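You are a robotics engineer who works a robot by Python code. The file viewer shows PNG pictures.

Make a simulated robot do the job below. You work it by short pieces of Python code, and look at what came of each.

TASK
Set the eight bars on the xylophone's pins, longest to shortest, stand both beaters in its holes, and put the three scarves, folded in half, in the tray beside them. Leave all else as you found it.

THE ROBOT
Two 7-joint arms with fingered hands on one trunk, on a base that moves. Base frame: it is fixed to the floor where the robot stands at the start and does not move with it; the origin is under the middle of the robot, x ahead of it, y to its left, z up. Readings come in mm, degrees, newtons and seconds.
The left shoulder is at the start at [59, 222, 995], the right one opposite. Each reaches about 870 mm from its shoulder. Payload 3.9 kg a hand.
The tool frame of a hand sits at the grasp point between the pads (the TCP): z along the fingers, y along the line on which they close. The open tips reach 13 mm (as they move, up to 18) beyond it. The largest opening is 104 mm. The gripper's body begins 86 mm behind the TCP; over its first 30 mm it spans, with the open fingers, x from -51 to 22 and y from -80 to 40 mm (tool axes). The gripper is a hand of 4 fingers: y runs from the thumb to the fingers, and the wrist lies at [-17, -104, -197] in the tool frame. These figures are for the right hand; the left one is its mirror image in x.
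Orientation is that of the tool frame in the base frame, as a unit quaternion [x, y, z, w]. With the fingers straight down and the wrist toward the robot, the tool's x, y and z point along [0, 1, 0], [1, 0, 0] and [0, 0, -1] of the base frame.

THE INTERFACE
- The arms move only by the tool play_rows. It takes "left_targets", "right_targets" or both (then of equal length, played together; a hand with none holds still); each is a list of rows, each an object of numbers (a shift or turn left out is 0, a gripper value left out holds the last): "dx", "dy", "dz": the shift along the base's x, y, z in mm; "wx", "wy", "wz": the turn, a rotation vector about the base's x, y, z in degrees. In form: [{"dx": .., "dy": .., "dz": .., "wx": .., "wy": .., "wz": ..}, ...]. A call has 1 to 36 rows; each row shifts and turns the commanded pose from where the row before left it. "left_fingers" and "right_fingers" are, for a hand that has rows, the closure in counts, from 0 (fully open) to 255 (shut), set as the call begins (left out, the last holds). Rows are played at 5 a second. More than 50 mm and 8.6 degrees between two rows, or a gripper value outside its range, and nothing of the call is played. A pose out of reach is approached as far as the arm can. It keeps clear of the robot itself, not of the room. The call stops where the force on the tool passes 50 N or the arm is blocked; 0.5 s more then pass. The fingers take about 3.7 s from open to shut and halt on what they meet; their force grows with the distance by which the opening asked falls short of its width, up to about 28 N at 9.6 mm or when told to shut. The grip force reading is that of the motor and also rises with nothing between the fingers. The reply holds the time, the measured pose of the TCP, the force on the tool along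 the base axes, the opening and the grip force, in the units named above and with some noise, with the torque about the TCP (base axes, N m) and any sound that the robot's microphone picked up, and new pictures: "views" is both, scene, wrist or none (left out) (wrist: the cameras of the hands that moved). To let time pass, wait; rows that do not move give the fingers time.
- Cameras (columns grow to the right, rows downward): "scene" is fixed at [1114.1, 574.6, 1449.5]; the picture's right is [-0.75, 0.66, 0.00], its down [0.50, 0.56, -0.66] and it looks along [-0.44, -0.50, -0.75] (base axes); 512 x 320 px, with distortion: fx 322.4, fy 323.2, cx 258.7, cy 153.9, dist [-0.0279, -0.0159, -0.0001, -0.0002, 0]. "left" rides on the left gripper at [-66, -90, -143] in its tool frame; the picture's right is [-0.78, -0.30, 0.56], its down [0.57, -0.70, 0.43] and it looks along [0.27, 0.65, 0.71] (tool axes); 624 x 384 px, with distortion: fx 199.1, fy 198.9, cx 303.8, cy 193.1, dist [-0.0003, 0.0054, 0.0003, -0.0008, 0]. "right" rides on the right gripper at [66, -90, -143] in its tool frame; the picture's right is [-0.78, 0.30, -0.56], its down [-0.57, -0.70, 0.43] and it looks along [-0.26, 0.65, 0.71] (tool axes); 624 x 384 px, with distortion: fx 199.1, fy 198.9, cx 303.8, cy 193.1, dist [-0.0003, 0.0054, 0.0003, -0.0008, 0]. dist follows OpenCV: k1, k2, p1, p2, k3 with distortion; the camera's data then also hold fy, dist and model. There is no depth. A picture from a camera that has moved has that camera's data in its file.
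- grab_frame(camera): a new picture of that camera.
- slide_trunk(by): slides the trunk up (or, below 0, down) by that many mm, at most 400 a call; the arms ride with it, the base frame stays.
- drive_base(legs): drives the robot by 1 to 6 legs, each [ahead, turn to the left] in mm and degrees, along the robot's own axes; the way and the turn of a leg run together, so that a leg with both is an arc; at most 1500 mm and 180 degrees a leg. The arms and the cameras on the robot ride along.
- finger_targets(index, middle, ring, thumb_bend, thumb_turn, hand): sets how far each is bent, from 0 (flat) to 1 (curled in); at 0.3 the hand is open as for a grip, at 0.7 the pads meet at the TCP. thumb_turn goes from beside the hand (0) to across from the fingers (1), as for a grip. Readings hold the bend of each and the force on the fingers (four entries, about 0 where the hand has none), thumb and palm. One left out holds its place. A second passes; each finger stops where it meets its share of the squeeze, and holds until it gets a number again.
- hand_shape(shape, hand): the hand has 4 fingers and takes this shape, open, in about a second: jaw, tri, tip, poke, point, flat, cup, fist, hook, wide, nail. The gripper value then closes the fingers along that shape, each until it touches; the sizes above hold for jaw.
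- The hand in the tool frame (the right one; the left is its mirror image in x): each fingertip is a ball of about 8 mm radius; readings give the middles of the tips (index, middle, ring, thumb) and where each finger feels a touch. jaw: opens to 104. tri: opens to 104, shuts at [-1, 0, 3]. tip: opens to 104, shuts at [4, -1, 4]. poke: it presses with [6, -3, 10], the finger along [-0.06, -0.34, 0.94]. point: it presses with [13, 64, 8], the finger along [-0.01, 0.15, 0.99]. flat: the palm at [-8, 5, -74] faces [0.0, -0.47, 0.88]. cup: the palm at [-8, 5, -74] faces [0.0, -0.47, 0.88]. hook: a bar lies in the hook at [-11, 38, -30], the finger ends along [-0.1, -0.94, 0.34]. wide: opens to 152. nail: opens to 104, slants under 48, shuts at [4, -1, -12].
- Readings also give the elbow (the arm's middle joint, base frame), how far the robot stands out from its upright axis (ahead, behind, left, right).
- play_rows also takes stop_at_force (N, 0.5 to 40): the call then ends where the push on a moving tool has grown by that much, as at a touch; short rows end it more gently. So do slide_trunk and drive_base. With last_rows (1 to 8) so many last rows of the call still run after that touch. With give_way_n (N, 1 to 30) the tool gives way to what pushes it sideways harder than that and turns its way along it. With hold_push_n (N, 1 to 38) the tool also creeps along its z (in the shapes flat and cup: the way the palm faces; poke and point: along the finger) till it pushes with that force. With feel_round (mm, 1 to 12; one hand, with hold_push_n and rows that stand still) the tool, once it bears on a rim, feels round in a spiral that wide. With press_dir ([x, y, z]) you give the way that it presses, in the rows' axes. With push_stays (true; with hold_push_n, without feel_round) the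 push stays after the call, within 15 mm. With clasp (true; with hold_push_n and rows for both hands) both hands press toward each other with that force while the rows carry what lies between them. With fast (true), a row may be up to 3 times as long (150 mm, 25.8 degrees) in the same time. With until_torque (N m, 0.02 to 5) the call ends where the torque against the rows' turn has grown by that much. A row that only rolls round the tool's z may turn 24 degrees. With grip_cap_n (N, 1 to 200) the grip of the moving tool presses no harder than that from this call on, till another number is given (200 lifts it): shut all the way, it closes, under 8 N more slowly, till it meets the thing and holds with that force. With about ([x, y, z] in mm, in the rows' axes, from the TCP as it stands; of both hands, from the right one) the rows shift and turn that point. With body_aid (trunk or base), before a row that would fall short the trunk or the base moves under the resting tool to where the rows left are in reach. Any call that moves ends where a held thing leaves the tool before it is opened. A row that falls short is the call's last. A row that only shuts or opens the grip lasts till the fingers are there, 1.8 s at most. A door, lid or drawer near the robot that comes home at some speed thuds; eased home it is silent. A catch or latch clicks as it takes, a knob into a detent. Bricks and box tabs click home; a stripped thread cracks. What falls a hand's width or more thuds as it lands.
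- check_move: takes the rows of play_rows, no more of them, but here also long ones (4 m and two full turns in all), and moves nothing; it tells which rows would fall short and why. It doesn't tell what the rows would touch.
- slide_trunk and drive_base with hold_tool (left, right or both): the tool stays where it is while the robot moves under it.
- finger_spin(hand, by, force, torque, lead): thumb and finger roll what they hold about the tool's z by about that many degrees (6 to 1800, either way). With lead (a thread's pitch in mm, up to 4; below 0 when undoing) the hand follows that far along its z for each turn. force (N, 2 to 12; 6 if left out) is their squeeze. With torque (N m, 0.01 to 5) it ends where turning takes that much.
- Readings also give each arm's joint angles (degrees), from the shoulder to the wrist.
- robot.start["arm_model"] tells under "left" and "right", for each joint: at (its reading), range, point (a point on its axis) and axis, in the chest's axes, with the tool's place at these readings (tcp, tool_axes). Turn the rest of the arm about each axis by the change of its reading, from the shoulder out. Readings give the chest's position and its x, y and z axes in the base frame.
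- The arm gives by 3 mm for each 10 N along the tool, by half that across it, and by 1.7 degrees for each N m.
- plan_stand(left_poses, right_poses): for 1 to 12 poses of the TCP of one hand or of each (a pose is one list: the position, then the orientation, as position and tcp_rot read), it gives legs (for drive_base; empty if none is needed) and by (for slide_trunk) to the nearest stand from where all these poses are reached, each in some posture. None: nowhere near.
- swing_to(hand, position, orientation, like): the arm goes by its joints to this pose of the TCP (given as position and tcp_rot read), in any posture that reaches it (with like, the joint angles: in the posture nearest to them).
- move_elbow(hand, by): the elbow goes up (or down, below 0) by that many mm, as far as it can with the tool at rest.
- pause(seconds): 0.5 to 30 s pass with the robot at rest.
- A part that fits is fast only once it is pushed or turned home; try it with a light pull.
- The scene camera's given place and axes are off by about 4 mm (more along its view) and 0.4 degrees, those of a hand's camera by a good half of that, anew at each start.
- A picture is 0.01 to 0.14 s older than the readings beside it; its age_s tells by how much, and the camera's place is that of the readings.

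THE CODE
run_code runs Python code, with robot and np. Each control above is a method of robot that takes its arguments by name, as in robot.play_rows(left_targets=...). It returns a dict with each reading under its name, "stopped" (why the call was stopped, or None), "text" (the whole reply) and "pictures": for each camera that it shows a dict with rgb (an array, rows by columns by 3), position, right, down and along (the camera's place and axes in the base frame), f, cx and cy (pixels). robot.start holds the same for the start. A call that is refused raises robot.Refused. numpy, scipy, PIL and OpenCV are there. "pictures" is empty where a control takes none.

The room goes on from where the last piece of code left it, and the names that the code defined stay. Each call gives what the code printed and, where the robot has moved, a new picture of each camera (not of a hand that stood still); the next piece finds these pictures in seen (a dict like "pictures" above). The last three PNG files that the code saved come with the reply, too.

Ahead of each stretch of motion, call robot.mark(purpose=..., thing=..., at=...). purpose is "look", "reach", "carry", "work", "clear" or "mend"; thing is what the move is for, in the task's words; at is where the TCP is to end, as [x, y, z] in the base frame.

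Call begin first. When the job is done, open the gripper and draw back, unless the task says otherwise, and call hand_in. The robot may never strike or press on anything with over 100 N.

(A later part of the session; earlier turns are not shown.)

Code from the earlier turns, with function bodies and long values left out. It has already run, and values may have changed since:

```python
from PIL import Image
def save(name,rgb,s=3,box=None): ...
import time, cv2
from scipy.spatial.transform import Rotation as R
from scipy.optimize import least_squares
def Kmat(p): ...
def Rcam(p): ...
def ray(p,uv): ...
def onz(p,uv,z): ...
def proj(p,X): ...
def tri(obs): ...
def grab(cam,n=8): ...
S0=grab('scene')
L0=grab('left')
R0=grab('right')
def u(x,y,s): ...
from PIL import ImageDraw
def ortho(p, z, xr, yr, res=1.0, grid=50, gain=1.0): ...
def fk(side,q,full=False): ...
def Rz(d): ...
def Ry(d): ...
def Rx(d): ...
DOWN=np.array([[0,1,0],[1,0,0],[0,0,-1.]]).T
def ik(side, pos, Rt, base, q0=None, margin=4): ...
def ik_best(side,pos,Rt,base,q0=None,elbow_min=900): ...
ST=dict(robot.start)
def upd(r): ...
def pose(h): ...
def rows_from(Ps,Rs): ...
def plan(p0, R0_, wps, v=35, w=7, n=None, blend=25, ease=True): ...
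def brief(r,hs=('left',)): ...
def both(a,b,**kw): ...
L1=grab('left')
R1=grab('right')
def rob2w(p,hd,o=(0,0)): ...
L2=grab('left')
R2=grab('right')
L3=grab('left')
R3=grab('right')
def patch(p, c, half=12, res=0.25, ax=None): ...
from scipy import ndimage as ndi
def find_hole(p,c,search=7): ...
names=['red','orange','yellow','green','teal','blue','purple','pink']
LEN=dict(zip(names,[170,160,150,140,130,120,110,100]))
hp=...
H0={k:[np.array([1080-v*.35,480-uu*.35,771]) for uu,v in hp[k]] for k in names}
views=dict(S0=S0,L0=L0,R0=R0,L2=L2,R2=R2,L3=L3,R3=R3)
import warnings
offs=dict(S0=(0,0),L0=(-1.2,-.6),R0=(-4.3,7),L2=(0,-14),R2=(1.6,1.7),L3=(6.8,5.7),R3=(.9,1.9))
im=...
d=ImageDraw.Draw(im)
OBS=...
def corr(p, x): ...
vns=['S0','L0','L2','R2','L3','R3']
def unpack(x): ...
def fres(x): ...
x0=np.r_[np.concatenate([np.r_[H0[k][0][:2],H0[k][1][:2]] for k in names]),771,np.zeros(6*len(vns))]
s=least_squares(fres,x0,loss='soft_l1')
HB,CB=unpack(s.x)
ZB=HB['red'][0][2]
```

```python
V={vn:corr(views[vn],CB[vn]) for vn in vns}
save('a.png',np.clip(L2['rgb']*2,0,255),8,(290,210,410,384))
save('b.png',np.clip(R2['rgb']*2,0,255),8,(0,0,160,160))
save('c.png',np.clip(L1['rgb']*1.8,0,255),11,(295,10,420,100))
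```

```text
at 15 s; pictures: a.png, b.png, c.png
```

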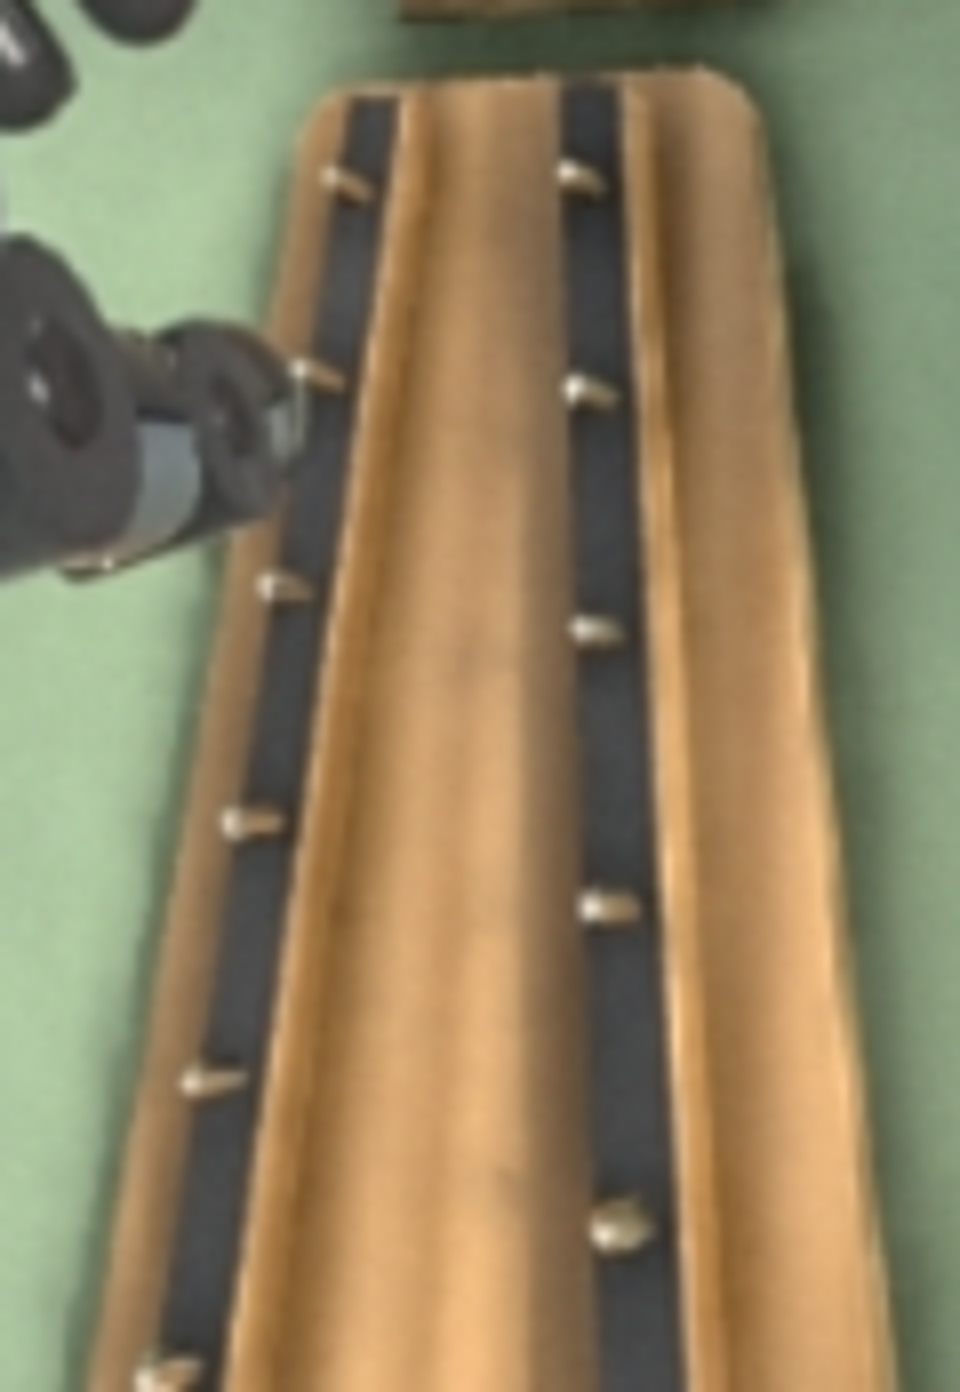

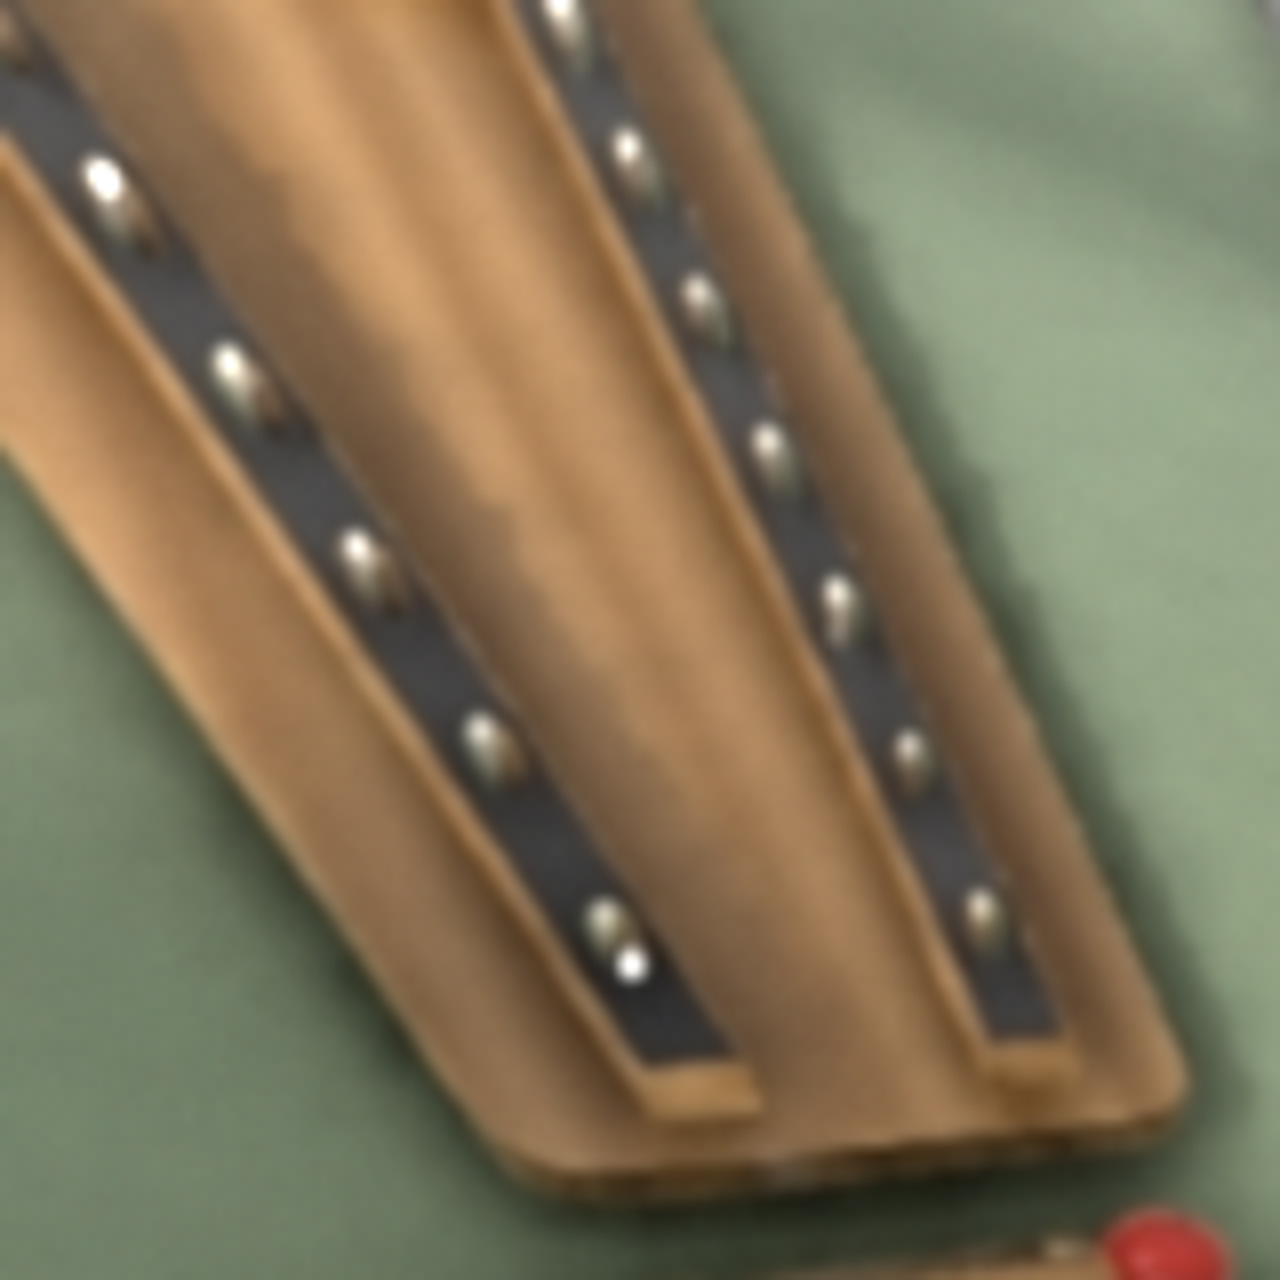

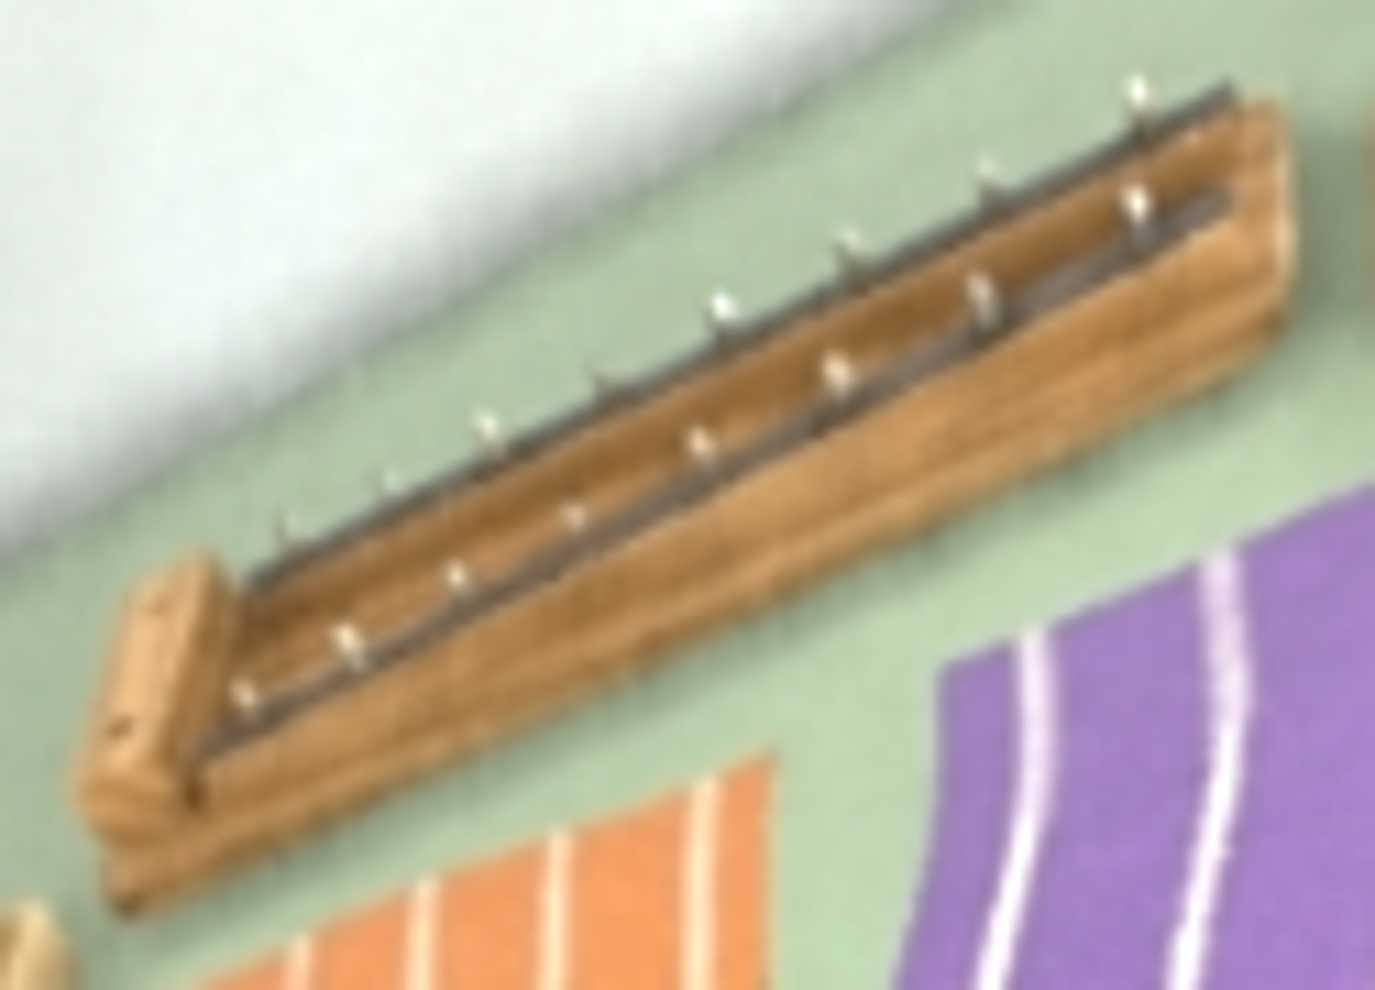

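```python
def uu(x,y,s,ox,oy): return (ox+(x+.5)/s-.5,oy+(y+.5)/s-.5)
Lnear=[(571,172),(577,388),(583,629),(594,906),(607,1226)]; Lfar=[(333,179),(303,371),(270,586),(235,822),(195,1082),(150,1378)]
Rnear=[(605,917),(483,733),(357,549),(231,363),(103,178)]; Rfar=[(981,906),(910,748),(838,594),(768,440),(698,292),(628,147)]
Lnb=[(595,182),(603,394),(613,632),(626,908),(638,1222)]; Lfb=[(364,190),(336,380),(303,590),(273,821),(235,1077),(190,1370)]
Rnb=[(630,962),(508,772),(388,596),(268,412),(142,236)]; Rfb=[(990,940),(918,786),(850,636),(784,486),(716,334),(650,190)]
for nm,A,B in (('near tip',Lnear,Rnear),('far tip',Lfar,Rfar),('near foot',Lnb,Rnb),('far foot',Lfb,Rfb)):
    for a,b in zip(A,B): print(nm,*tri([(V['L2'],uu(*a,8,290,210)),(V['R2'],uu(*b,8,0,0))]))
for a,b,c in [((560,88),(646,1066),(775,703)),((620,86),(738,1060),(812,672)),((348,99),(983,1042),(606,828)),((402,97),(1060,1036),(648,802))]:
    print('felt corner',*tri([(V['R2'],uu(*b,8,0,0)),(V['L2'],uu(*a,8,290,210))]))
for a,b in [((560,88),(738,1060)),((620,86),(646,1066)),((348,99),(1060,1036)),((402,97),(983,1042))]:
    print('felt corner2',*tri([(V['R2'],uu(*b,8,0,0)),(V['L2'],uu(*a,8,290,210))]))
print('block holes',tri([(L1,uu(120,727,11,295,10)),(R1,u(609,89,2.5))]),tri([(L1,uu(155,607,11,295,10)),(R1,u(652,101,2.5))]))
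```

```text
near tip [976.73 411.52 789.81] [0.09, 0.12]
near tip [977.28 454.76 789.81] [0.17, 0.21]
near tip [977.62 497.31 790.43] [0.34, 0.41]
near tip [977.9  539.89 790.84] [0.12, 0.14]
near tip [978.29 582.18 790.82] [0.07, 0.08]
far tip [1031.66  408.06  789.75] [0.05, 0.06]
far tip [1037.57  450.16  789.78] [0.06, 0.06]
far tip [1043.47  492.91  789.36] [0.18, 0.18]
far tip [1049.17  535.38  789.84] [0.03, 0.03]
far tip [1054.76  577.2   790.26] [0.04, 0.03]
far tip [1060.48  619.42  790.27] [0.02, 0.02]
near foot [976.64 410.37 778.15] [0.51, 0.68]
near foot [976.94 454.27 780.07] [0.78, 1.01]
near foot [977.32 497.09 779.63] [0.76, 0.93]
near foot [977.92 540.61 779.93] [1.22, 1.41]
near foot [978.41 583.36 779.15] [0.99, 1.08]
far foot [1030.97  407.66  778.72] [0.77, 0.91]
far foot [1036.75  450.    778.39] [0.63, 0.7]
far foot [1043.12  492.65  777.85] [0.46, 0.47]
far foot [1048.96  535.29  777.78] [0.91, 0.86]
far foot [1054.66  577.57  779.32] [1.26, 1.11]
far foot [1061.13  620.72  779.21] [1.28, 1.03]
felt corner [976.12 388.3  779.26] [4.75, 3.42]
felt corner [977.42 387.83 773.01] [5.11, 3.73]
felt corner [1026.36  385.11  779.89] [4.23, 3.47]
felt corner [1029.03  383.85  773.01] [3.71, 3.05]
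felt corner2 [983.29 387.55 776.  ] [0.02, 0.01]
felt corner2 [970.45 388.66 775.7 ] [0.35, 0.25]
felt corner2 [1034.59  384.01  776.38] [0.37, 0.31]
felt corner2 [1021.11  385.04  775.96] [0.16, 0.13]
block holes (array([976.95, 753.07, 803.15]), [0.35, 0.45]) (array([1043.57,  747.45,  804.93]), [0.02, 0.02])
at 15 s; pictures: none, as the robot has not moved
```

```python
def gam(rgb,g=0.6,k=1.0): return 255*np.clip(np.asarray(rgb,float)*k/255,0,1)**g
L3=grab('left',24);R3=grab('right',24); V['L3']=corr(L3,CB['L3']); V['R3']=corr(R3,CB['R3'])
save('a.png',gam(R2['rgb'],0.55,1.3),6,(60,160,280,384))
save('b.png',gam(R3['rgb'],0.6,1.2),6,(0,50,240,245))
im=Image.fromarray(gam(L3['rgb'],0.6,1.2).astype(np.uint8)).crop((220,135,350,300)).resize((1040,1320),Image.BICUBIC); d=ImageDraw.Draw(im)
p,Rt=pose('left')
for t in ST['left_fingertips']:
    X=p+Rt@np.array(t); uv=proj(L3,X); rr=8*199/np.linalg.norm(X-L3['position'])*8; x,y=(uv[0]-220+.5)*8,(uv[1]-135+.5)*8; d.ellipse([x-rr,y-rr,x+rr,y+rr],outline='yellow')
im.save('c.png')
```

```text
at 15 s; pictures: a.png, b.png, c.png
```

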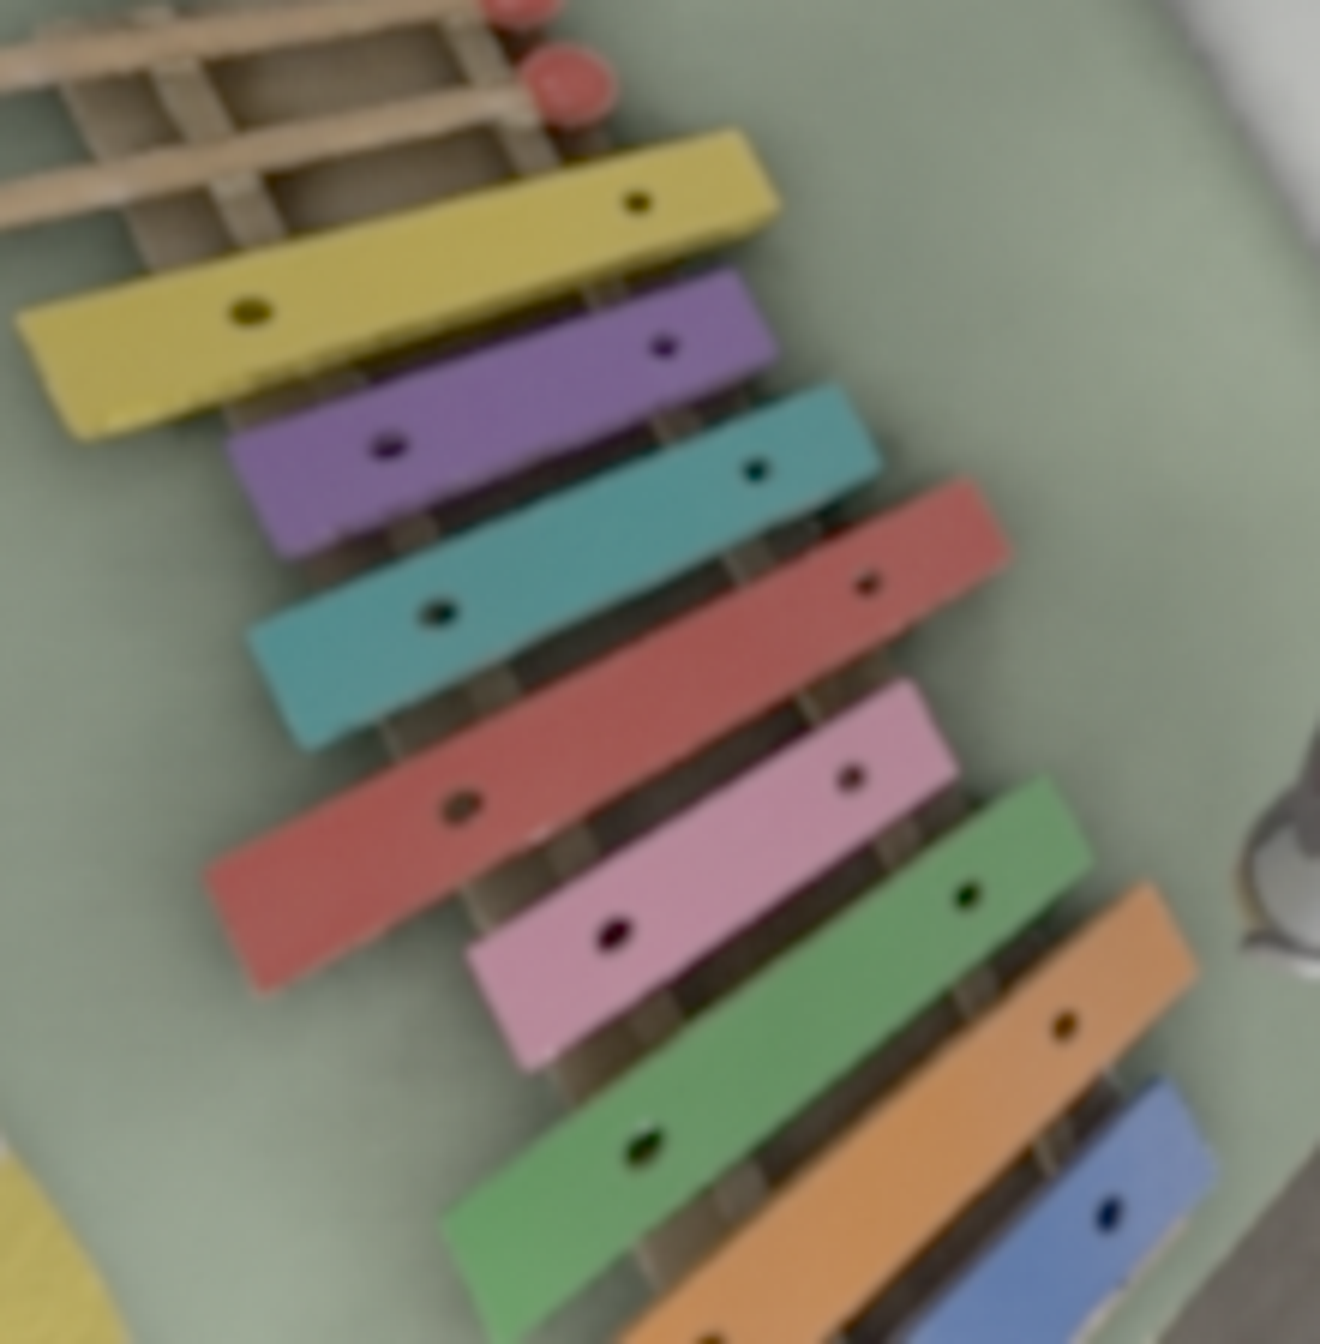

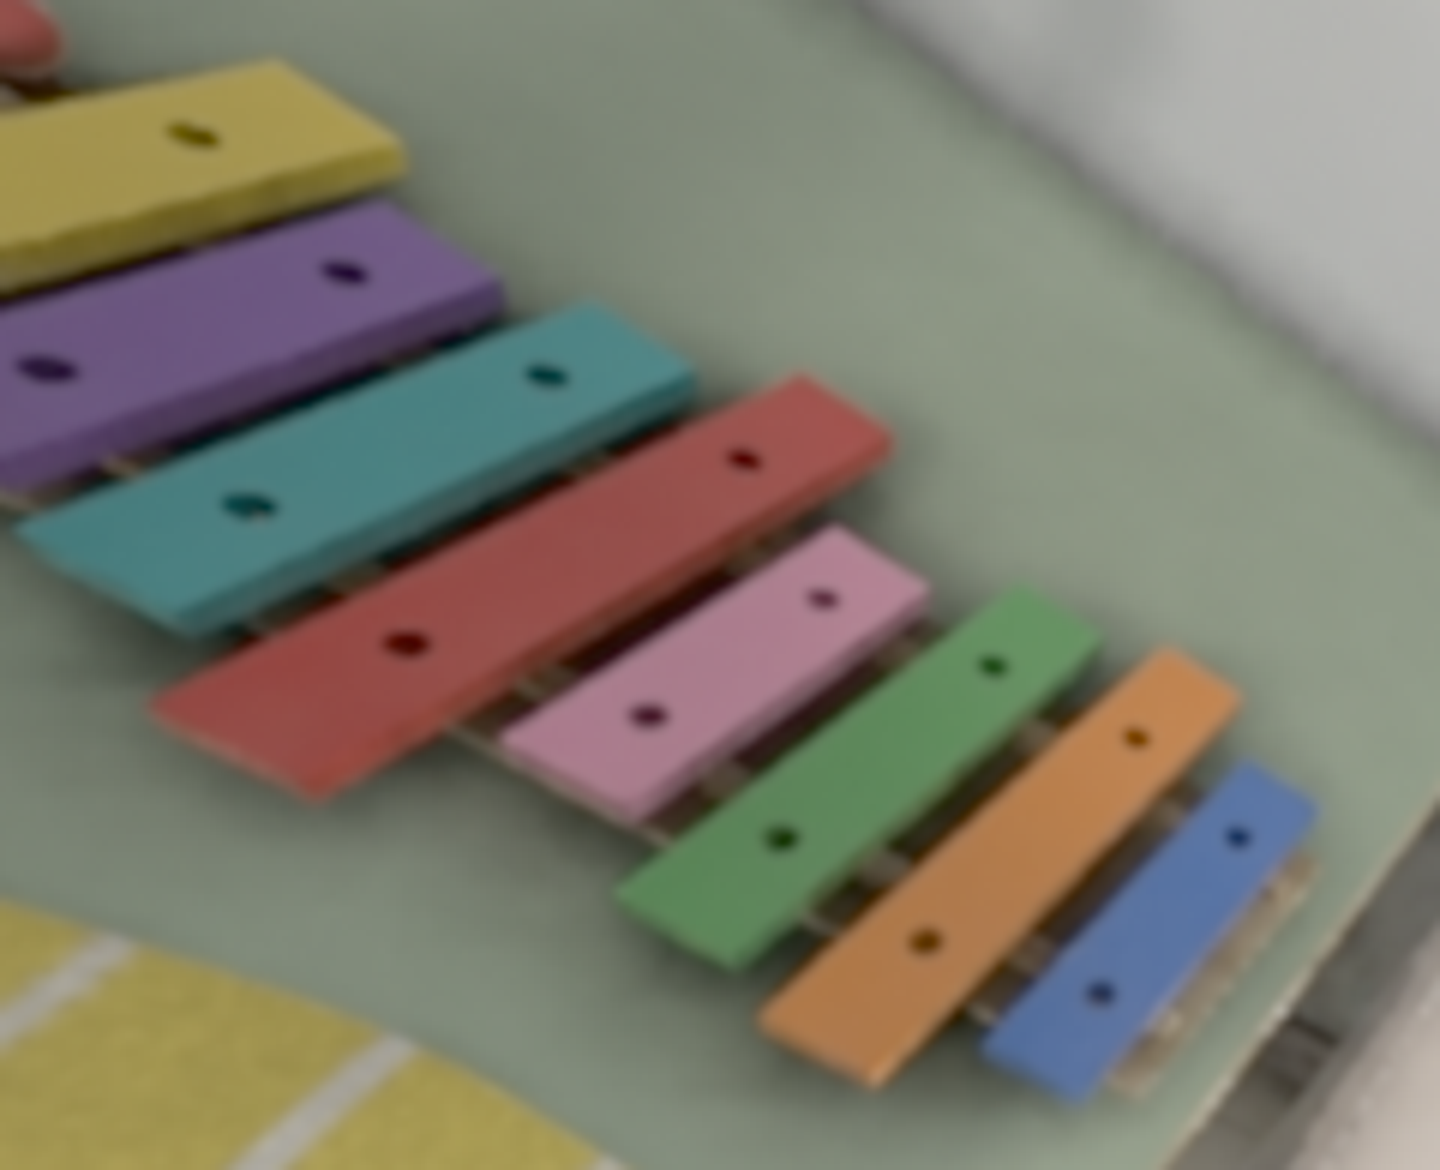

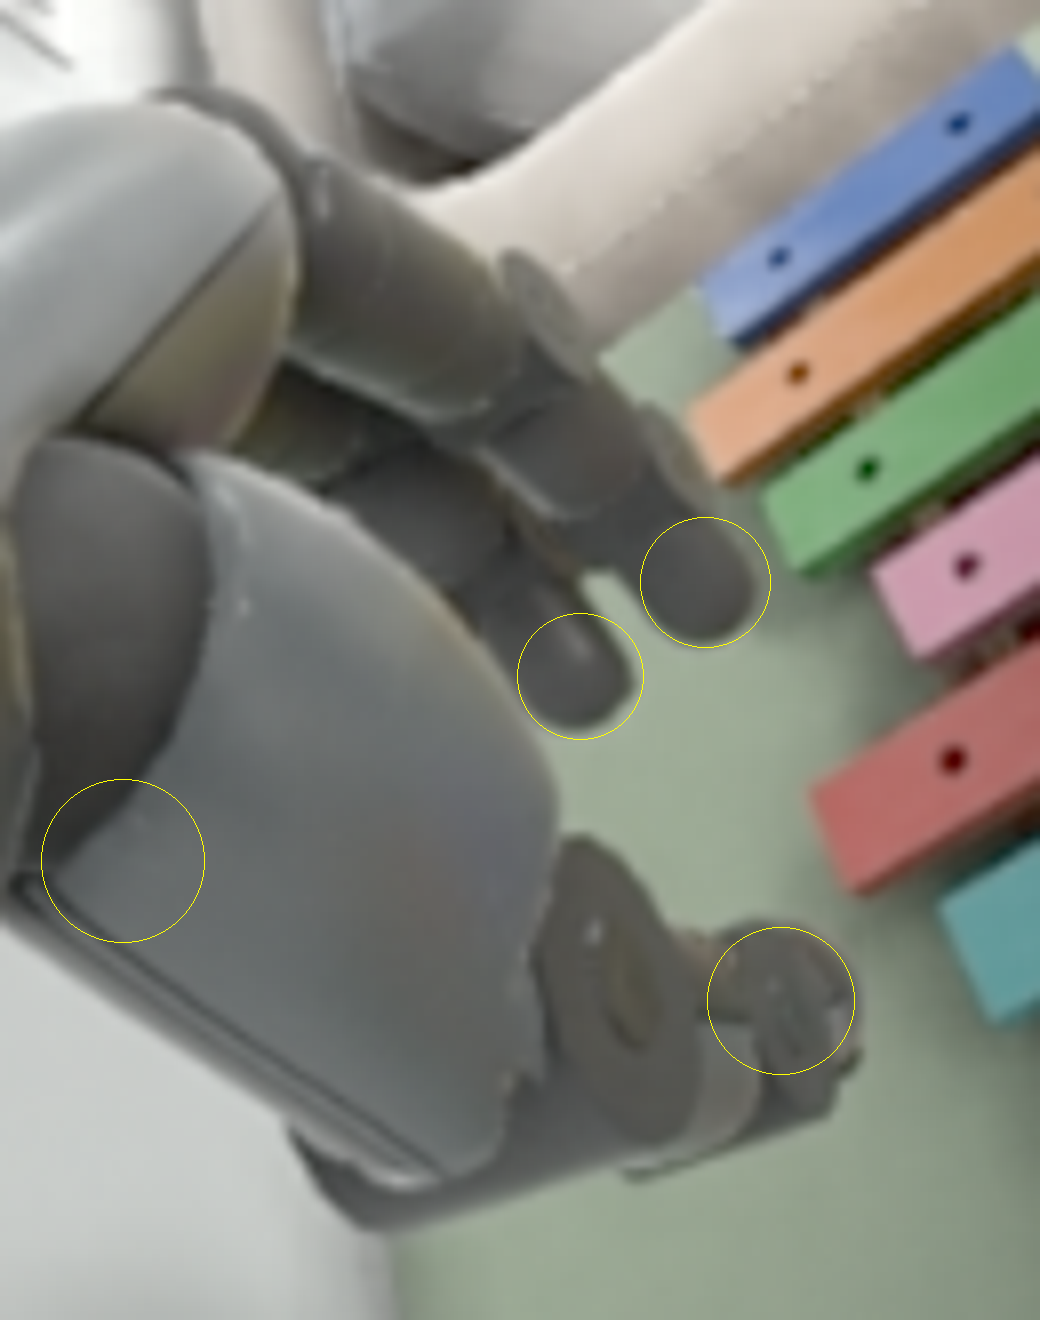

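```python
save('a.png',gam(R1['rgb'],0.7,1.5),12,(215,20,315,145))
# fit a regular pin model to the two close views
PN=[(0,i,a,b) for i,(a,b) in enumerate(zip(Lnear,Rnear))]+[(1,i,a,b) for i,(a,b) in enumerate(zip(Lfar,Rfar))]
SC=0.997
def pinpos(x,slot,j):  # slot 0 = shortest
    e=np.array([np.cos(np.radians(x[3])),np.sin(np.radians(x[3])),0]); n=np.array([-e[1],e[0],0])
    return np.array(x[:3])+n*x[4]*slot+e*(j-.5)*0.55*SC*(100+10*slot)
def fr(x): return np.concatenate([np.r_[proj(V['L2'],pinpos(x,i,j))-uu(*a,8,290,210),proj(V['R2'],pinpos(x,i,j))-uu(*b,8,0,0)] for j,i,a,b in PN])
s=least_squares(fr,[1004,410,790,-4,42.6]); XY=s.x; print(XY,np.sqrt(np.mean(s.fun**2)))
print('slot red',pinpos(XY,7,0),pinpos(XY,7,1))
L1n=[(1136,203),(979,290),(835,368),(699,440),(573,512),(456,573),(345,635),(243,692)]; L1f=[(1137,92),(988,172),(848,242),(720,305),None,(485,423),(388,480),(288,525)]
def fl(x):
    q=corr(L1,x); e=[proj(q,pinpos(XY,i,0))-uu(*a,11,295,10) for i,a in enumerate(L1n)]+[proj(q,pinpos(XY,i,1))-uu(*a,11,295,10) for i,a in enumerate(L1f) if a]
    return np.r_[np.concatenate(e)/.3,x/np.array([3,3,3,.5,.5,.5])]
s=least_squares(fl,np.zeros(6)); V['L1']=corr(L1,s.x); print(s.x,np.sqrt(np.mean(s.fun**2))*.3)
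```

```text
[1004.21  409.85  790.22   -4.14   42.64] 0.19636003231165494
slot red [979.24 710.89 790.22] [1072.22  704.17  790.22]
[-1.32 -0.87  0.79 -0.32 -0.02  0.36] 0.14759785548689094
at 15 s; pictures: a.png
```

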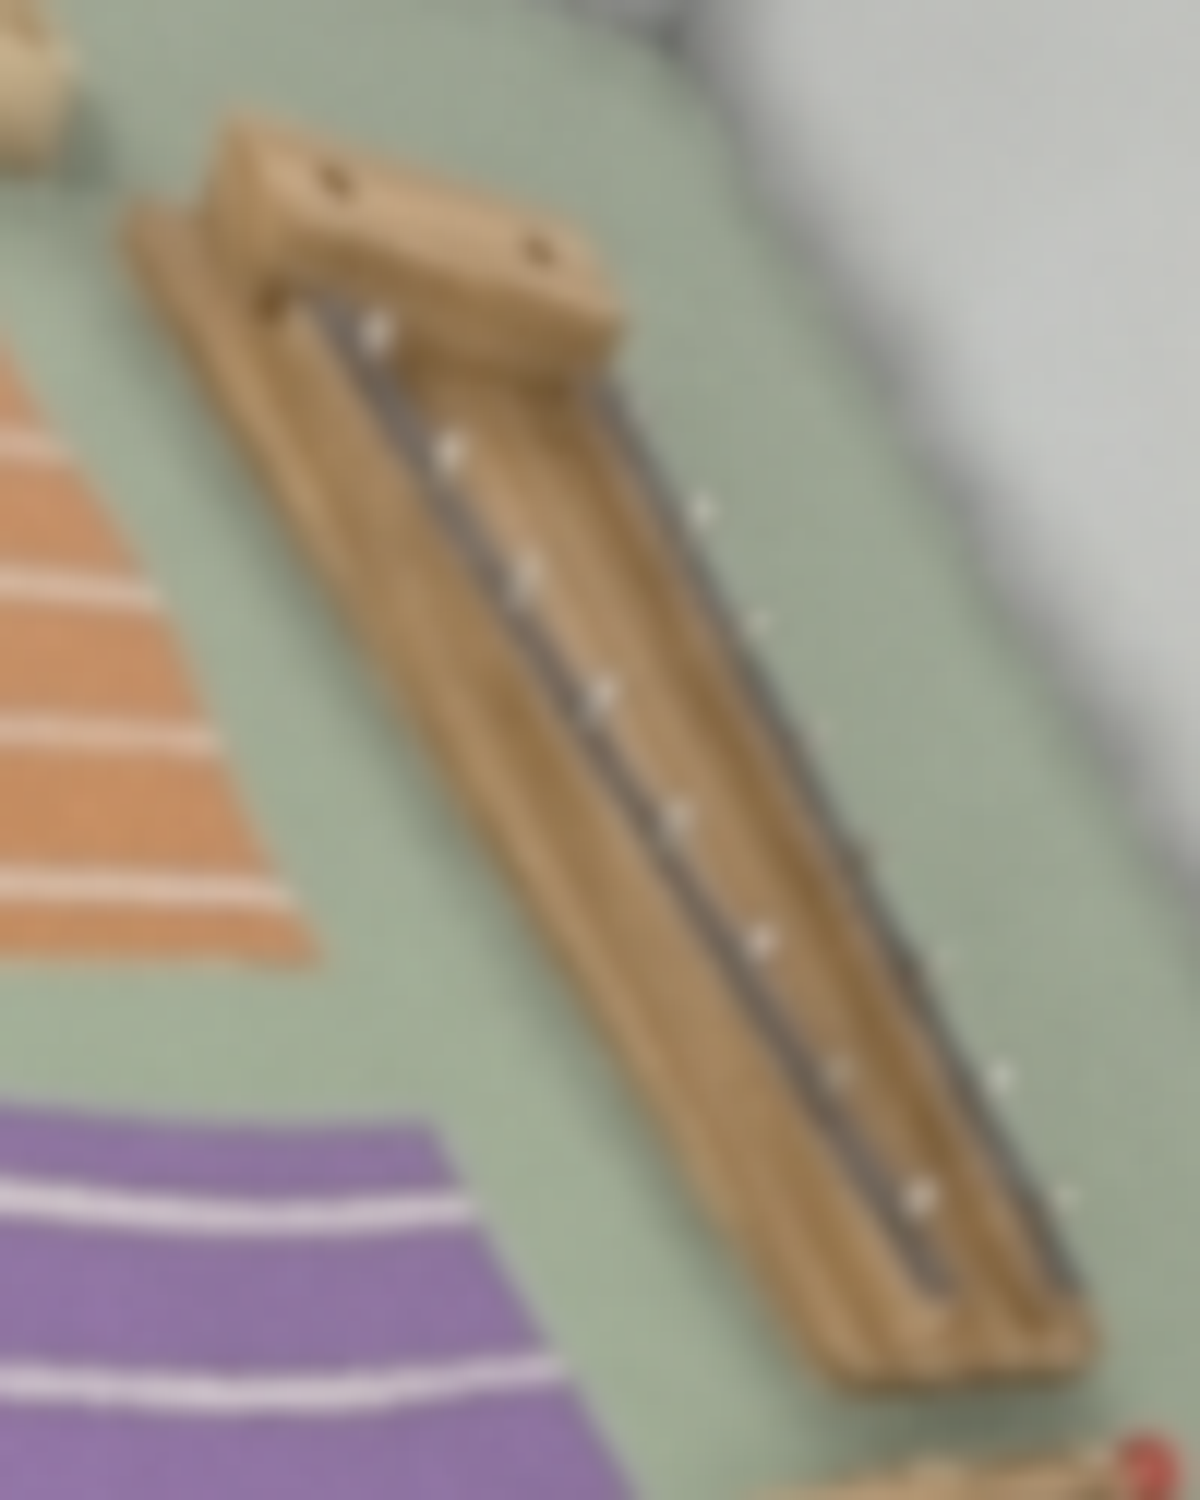

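```python
R1n=[(917,1196),(838,1070),(762,940),(680,816),(601,692),(526,570),(451,450),(376,330)]; R1f=[(1064,1194),(1001,1076),None,None,None,(756,621),(702,510),None]
def fl(x):
    q=corr(R1,x); e=[proj(q,pinpos(XY,i,0))-uu(*a,12,215,20) for i,a in enumerate(R1n)]+[proj(q,pinpos(XY,i,1))-uu(*a,12,215,20) for i,a in enumerate(R1f) if a]
    return np.r_[np.concatenate(e)/.2,x/np.array([3,3,3,.5,.5,.5])]
s=least_squares(fl,np.zeros(6)); V['R1']=corr(R1,s.x); print(s.x,np.sqrt(np.mean(s.fun**2))*.2)
EX=np.array([np.cos(np.radians(XY[3])),np.sin(np.radians(XY[3])),0]); EY=np.array([-EX[1],EX[0],0])
C7=(pinpos(XY,7,0)+pinpos(XY,7,1))/2
def loc(X): d=X-C7; return np.array([d@EX,d@EY,X[2]])
for a,b in [((120,727),(336,181)),((155,607),(538,250))]:
    X,e=tri([(V['L1'],uu(*a,11,295,10)),(V['R1'],uu(*b,12,215,20))]); print(X,loc(X),e); zb=X[2]
for c in [(228,112),(575,212),(628,322),(285,228)]: print('R1 corner',loc(onz(V['R1'],uu(*c,12,215,20),zb)))
for c in [(72,785),(132,592),(212,545),(158,762)]: print('L1 corner',loc(onz(V['L1'],uu(*c,11,295,10),zb)))
o=[ortho(V[k],zb,(920,1130),(640,830),0.3,gain=1.6,grid=10) for k in('R1','L1')]
im=Image.new('RGB',(o[0].width*2,o[0].height)); im.paste(o[0],(0,0)); im.paste(o[1],(o[0].width,0)); im.save('a.png')
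BASE=(521.7,276.5,-5.0,1057)
GL=Rz(-90-4.14)@DOWN
for t in [(1046,121,768),(1098,702,830),(1098,702,785),(954,713,785)]:
    q,e,el,m=ik_best('left',t,GL,BASE); print(t,q.round(0),round(e,1),el.round(0),round(m))
# bar thickness from the right picture: yellow bar's side
for c in [(405,150),(407,178)]: print(onz(V['R3'],uu(*c,6,0,50),ZB),onz(V['R3'],uu(*c,6,0,50),ZB-10))
```

```text
[ 3.53 -2.15  0.17  0.07 -0.02 -0.45] 0.14149521794161773
[997.75 767.23 792.08] [-32.21  57.53 792.08] [0.13, 0.17]
[1066.71  761.68  791.97] [ 36.96  56.96 791.97] [0.04, 0.04]
R1 corner [-57.78  74.01 791.97]
R1 corner [ 64.78  82.93 791.97]
R1 corner [ 59.27  35.55 791.97]
R1 corner [-60.95  30.08 791.97]
L1 corner [-55.32  74.11 791.97]
L1 corner [ 56.6   72.55 791.97]
L1 corner [ 58.62  34.75 791.97]
L1 corner [-67.83  31.43 791.97]
(1046, 121, 768) [ 63.  29. -63.  92.  82. -59. -22.] 0.0 [897. 531. 966.] 52
(1098, 702, 830) [ 58.  82. -58.  66. 131. -89. -94.] 0.0 [ 782.  735. 1078.] 26
(1098, 702, 785) [ 55.  79. -61.  63. 131. -86. -97.] 0.0 [ 788.  731. 1062.] 29
(954, 713, 785) [-16.  93.   7.  97. 130. -81. -93.] 0.0 [ 640.  781. 1069.] 34
[1054.27  233.14  768.31] [1061.34  241.36  758.31]
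[1046.34  226.33  768.31] [1053.21  234.37  758.31]
at 15 s; pictures: a.png
```

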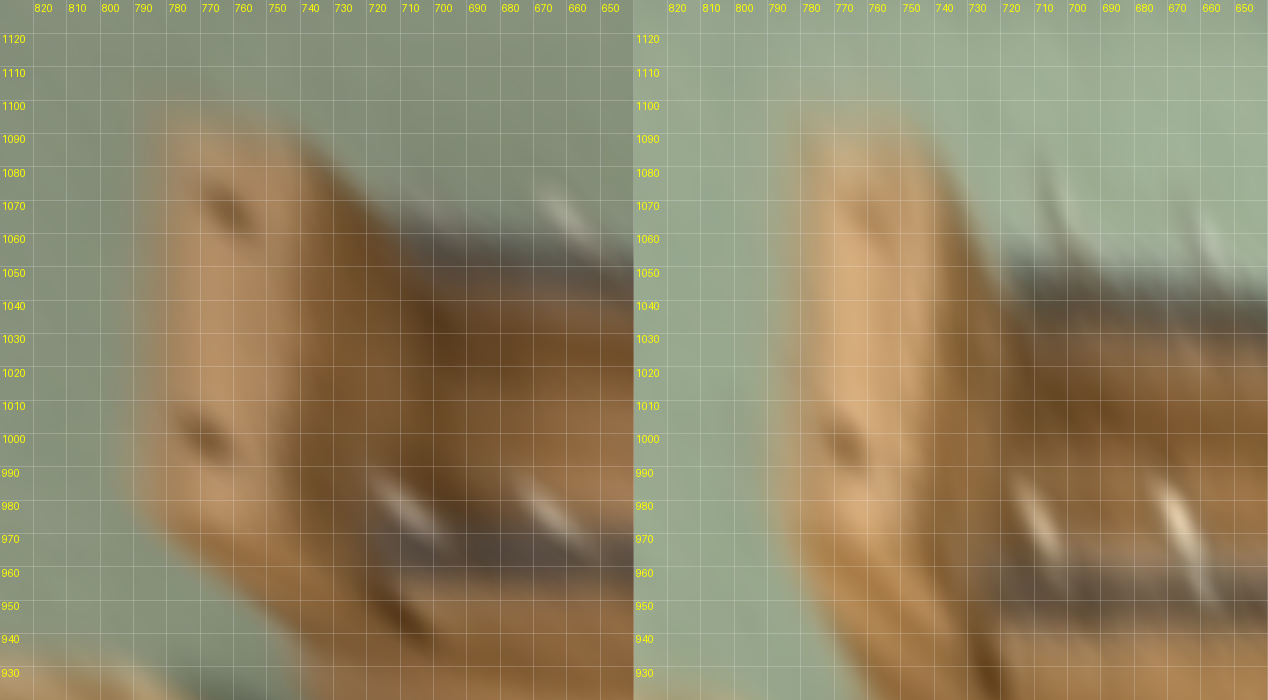

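```python
def cnt(w): return int(round(np.clip((103.8-w)/0.401,0,255)))
def apply_corr(x,pic,p,Rt):
    D=R.from_rotvec(np.radians(x[3:6])).as_matrix(); c=np.array(pic['position'],float)
    return c+x[:3]+D@(p-c), D@Rt
def track(pic,pts,x0,search=4,sig=(2,2,2,.4,.4,.4),verbose=True,minc=0.3):
    x=np.array(x0,float); x00=x.copy()
    for it in range(2):
        q=corr(pic,x); ob=[]
        for key,X in pts.items():
            h=find_hole(q,X,search if it==0 else 2.5)
            if h and h[2]>minc and np.linalg.norm(h[1]-X)<search+1: ob.append((key,X,h[0]))
        def f(x):
            q=corr(pic,x); return np.r_[np.concatenate([(proj(q,X)-uv)/.12 for k,X,uv in ob]),(x-x00)/np.array(sig)]
        s=least_squares(f,x,loss='cauchy',f_scale=2); 
        s=least_squares(f,least_squares(f,x,loss='soft_l1').x,loss='cauchy',f_scale=2); x=s.x
    e=(f(x)[:-6]*.12).reshape(-1,2)
    if verbose: print('corr',x,' res',{k[0][:3]+str(k[1]):round(float(np.linalg.norm(v)),2) for (k,_,_),v in zip(ob,e)})
    return x
def holes(ks): return {(k,j):HB[k][j] for k in ks for j in (0,1)}
def barpose(k):
    a,b=HB[k]; return (a+b)/2,np.degrees(np.arctan2(*(b-a)[1::-1]))
def goto_true(h,x,pic,wps,**kw):
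    # rows that take the camera-measured tool pose through the waypoints
    p,Rt=apply_corr(x,pic,*pose(h)); return plan(p,Rt,wps,**kw)
c,yaw=barpose('red'); G=Rz(-90+yaw)@DOWN
robot.mark(purpose='reach',thing='longest bar (red)',at=[float(c[0]),float(c[1]),768.])
rows=goto_true('left',CB['L3'],L3,[(c+[0,0,30],G)],v=30)
r=upd(robot.play_rows(left_targets=rows,left_fingers=cnt(27.3))); brief(r); print(r['left_fingertips'])
L4=grab('left');R4=grab('right')
xl=track(L4,holes(names),CB['L3']); pt,Rt=apply_corr(xl,L4,*pose('left')); print(pt-c,np.degrees(R.from_matrix(Rt@G.T).as_rotvec()))
def overlay(pic,x,pts,box,s=6,g=0.6,k=1.2,balls=()):
    q=corr(pic,x); im=Image.fromarray(gam(pic['rgb'],g,k).astype(np.uint8)).crop(box).resize(((box[2]-box[0])*s,(box[3]-box[1])*s),Image.BICUBIC); d=ImageDraw.Draw(im)
    for X in pts:
        uv=proj(q,X); a,b=(uv[0]-box[0]+.5)*s,(uv[1]-box[1]+.5)*s; d.line([a-4,b,a+4,b],fill='cyan'); d.line([a,b-4,a,b+4],fill='cyan')
    for X,rad in balls:
        v=X-q['position']; v/=np.linalg.norm(v); e1=np.cross(v,[0,0,1.]); e1/=np.linalg.norm(e1); e2=np.cross(v,e1)
        th=np.linspace(0,2*np.pi,40); uv=proj(q,X+rad*(np.outer(np.cos(th),e1)+np.outer(np.sin(th),e2)))
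        d.line([((a-box[0]+.5)*s,(b-box[1]+.5)*s) for a,b in uv],fill='yellow')
    return im
tips=[(pt+Rt@np.array(t),8) for i,t in enumerate(ST['left_fingertips']) if i!=2]
overlay(L4,xl,holes(names).values(),(230,100,480,384),4,balls=tips).save('a.png')
xr=track(R4,holes(names),CB['R3'])
overlay(R4,xr,holes(names).values(),(0,20,200,200),7,balls=tips).save('b.png')
```

```text
t 16.8 stopped None
 left p [976.1 128.7 797.4] F [ 0.5 -0.5  0.2] T [ 0.06  0.06 -0.05] w 25.8 g 0.0 q [ 56.  33. -59. 111.  73. -64. -10.] elb [881. 562. 944.]
[[-8.4, 21.5, 4.2], [11.1, 20.3, 4.0], [30.7, -7.1, -53.8], [0.1, -22.1, 2.9]]
corr [ 0.02 -2.28  3.21  0.21  1.05 -0.45]  res {'red0': 0.36, 'ora0': 0.06, 'gre0': 0.04, 'gre1': 0.58, 'tea0': 0.49, 'tea1': 0.2, 'blu0': 0.07, 'pur0': 0.29, 'pur1': 0.02, 'pin0': 0.19, 'pin1': 2.64}
[-0.82  0.27 30.87] [-0.03  0.72 -0.02]
corr [ 2.06  1.48 -0.48 -0.31  0.25  0.04]  res {'red0': 0.12, 'ora0': 0.05, 'ora1': 0.06, 'gre0': 0.11, 'gre1': 0.13, 'tea0': 0.17, 'blu0': 0.13, 'blu1': 0.13, 'pur0': 5.01, 'pin0': 0.17, 'pin1': 0.11}
at 17 s; pictures: scene, left, a.png, b.png
```

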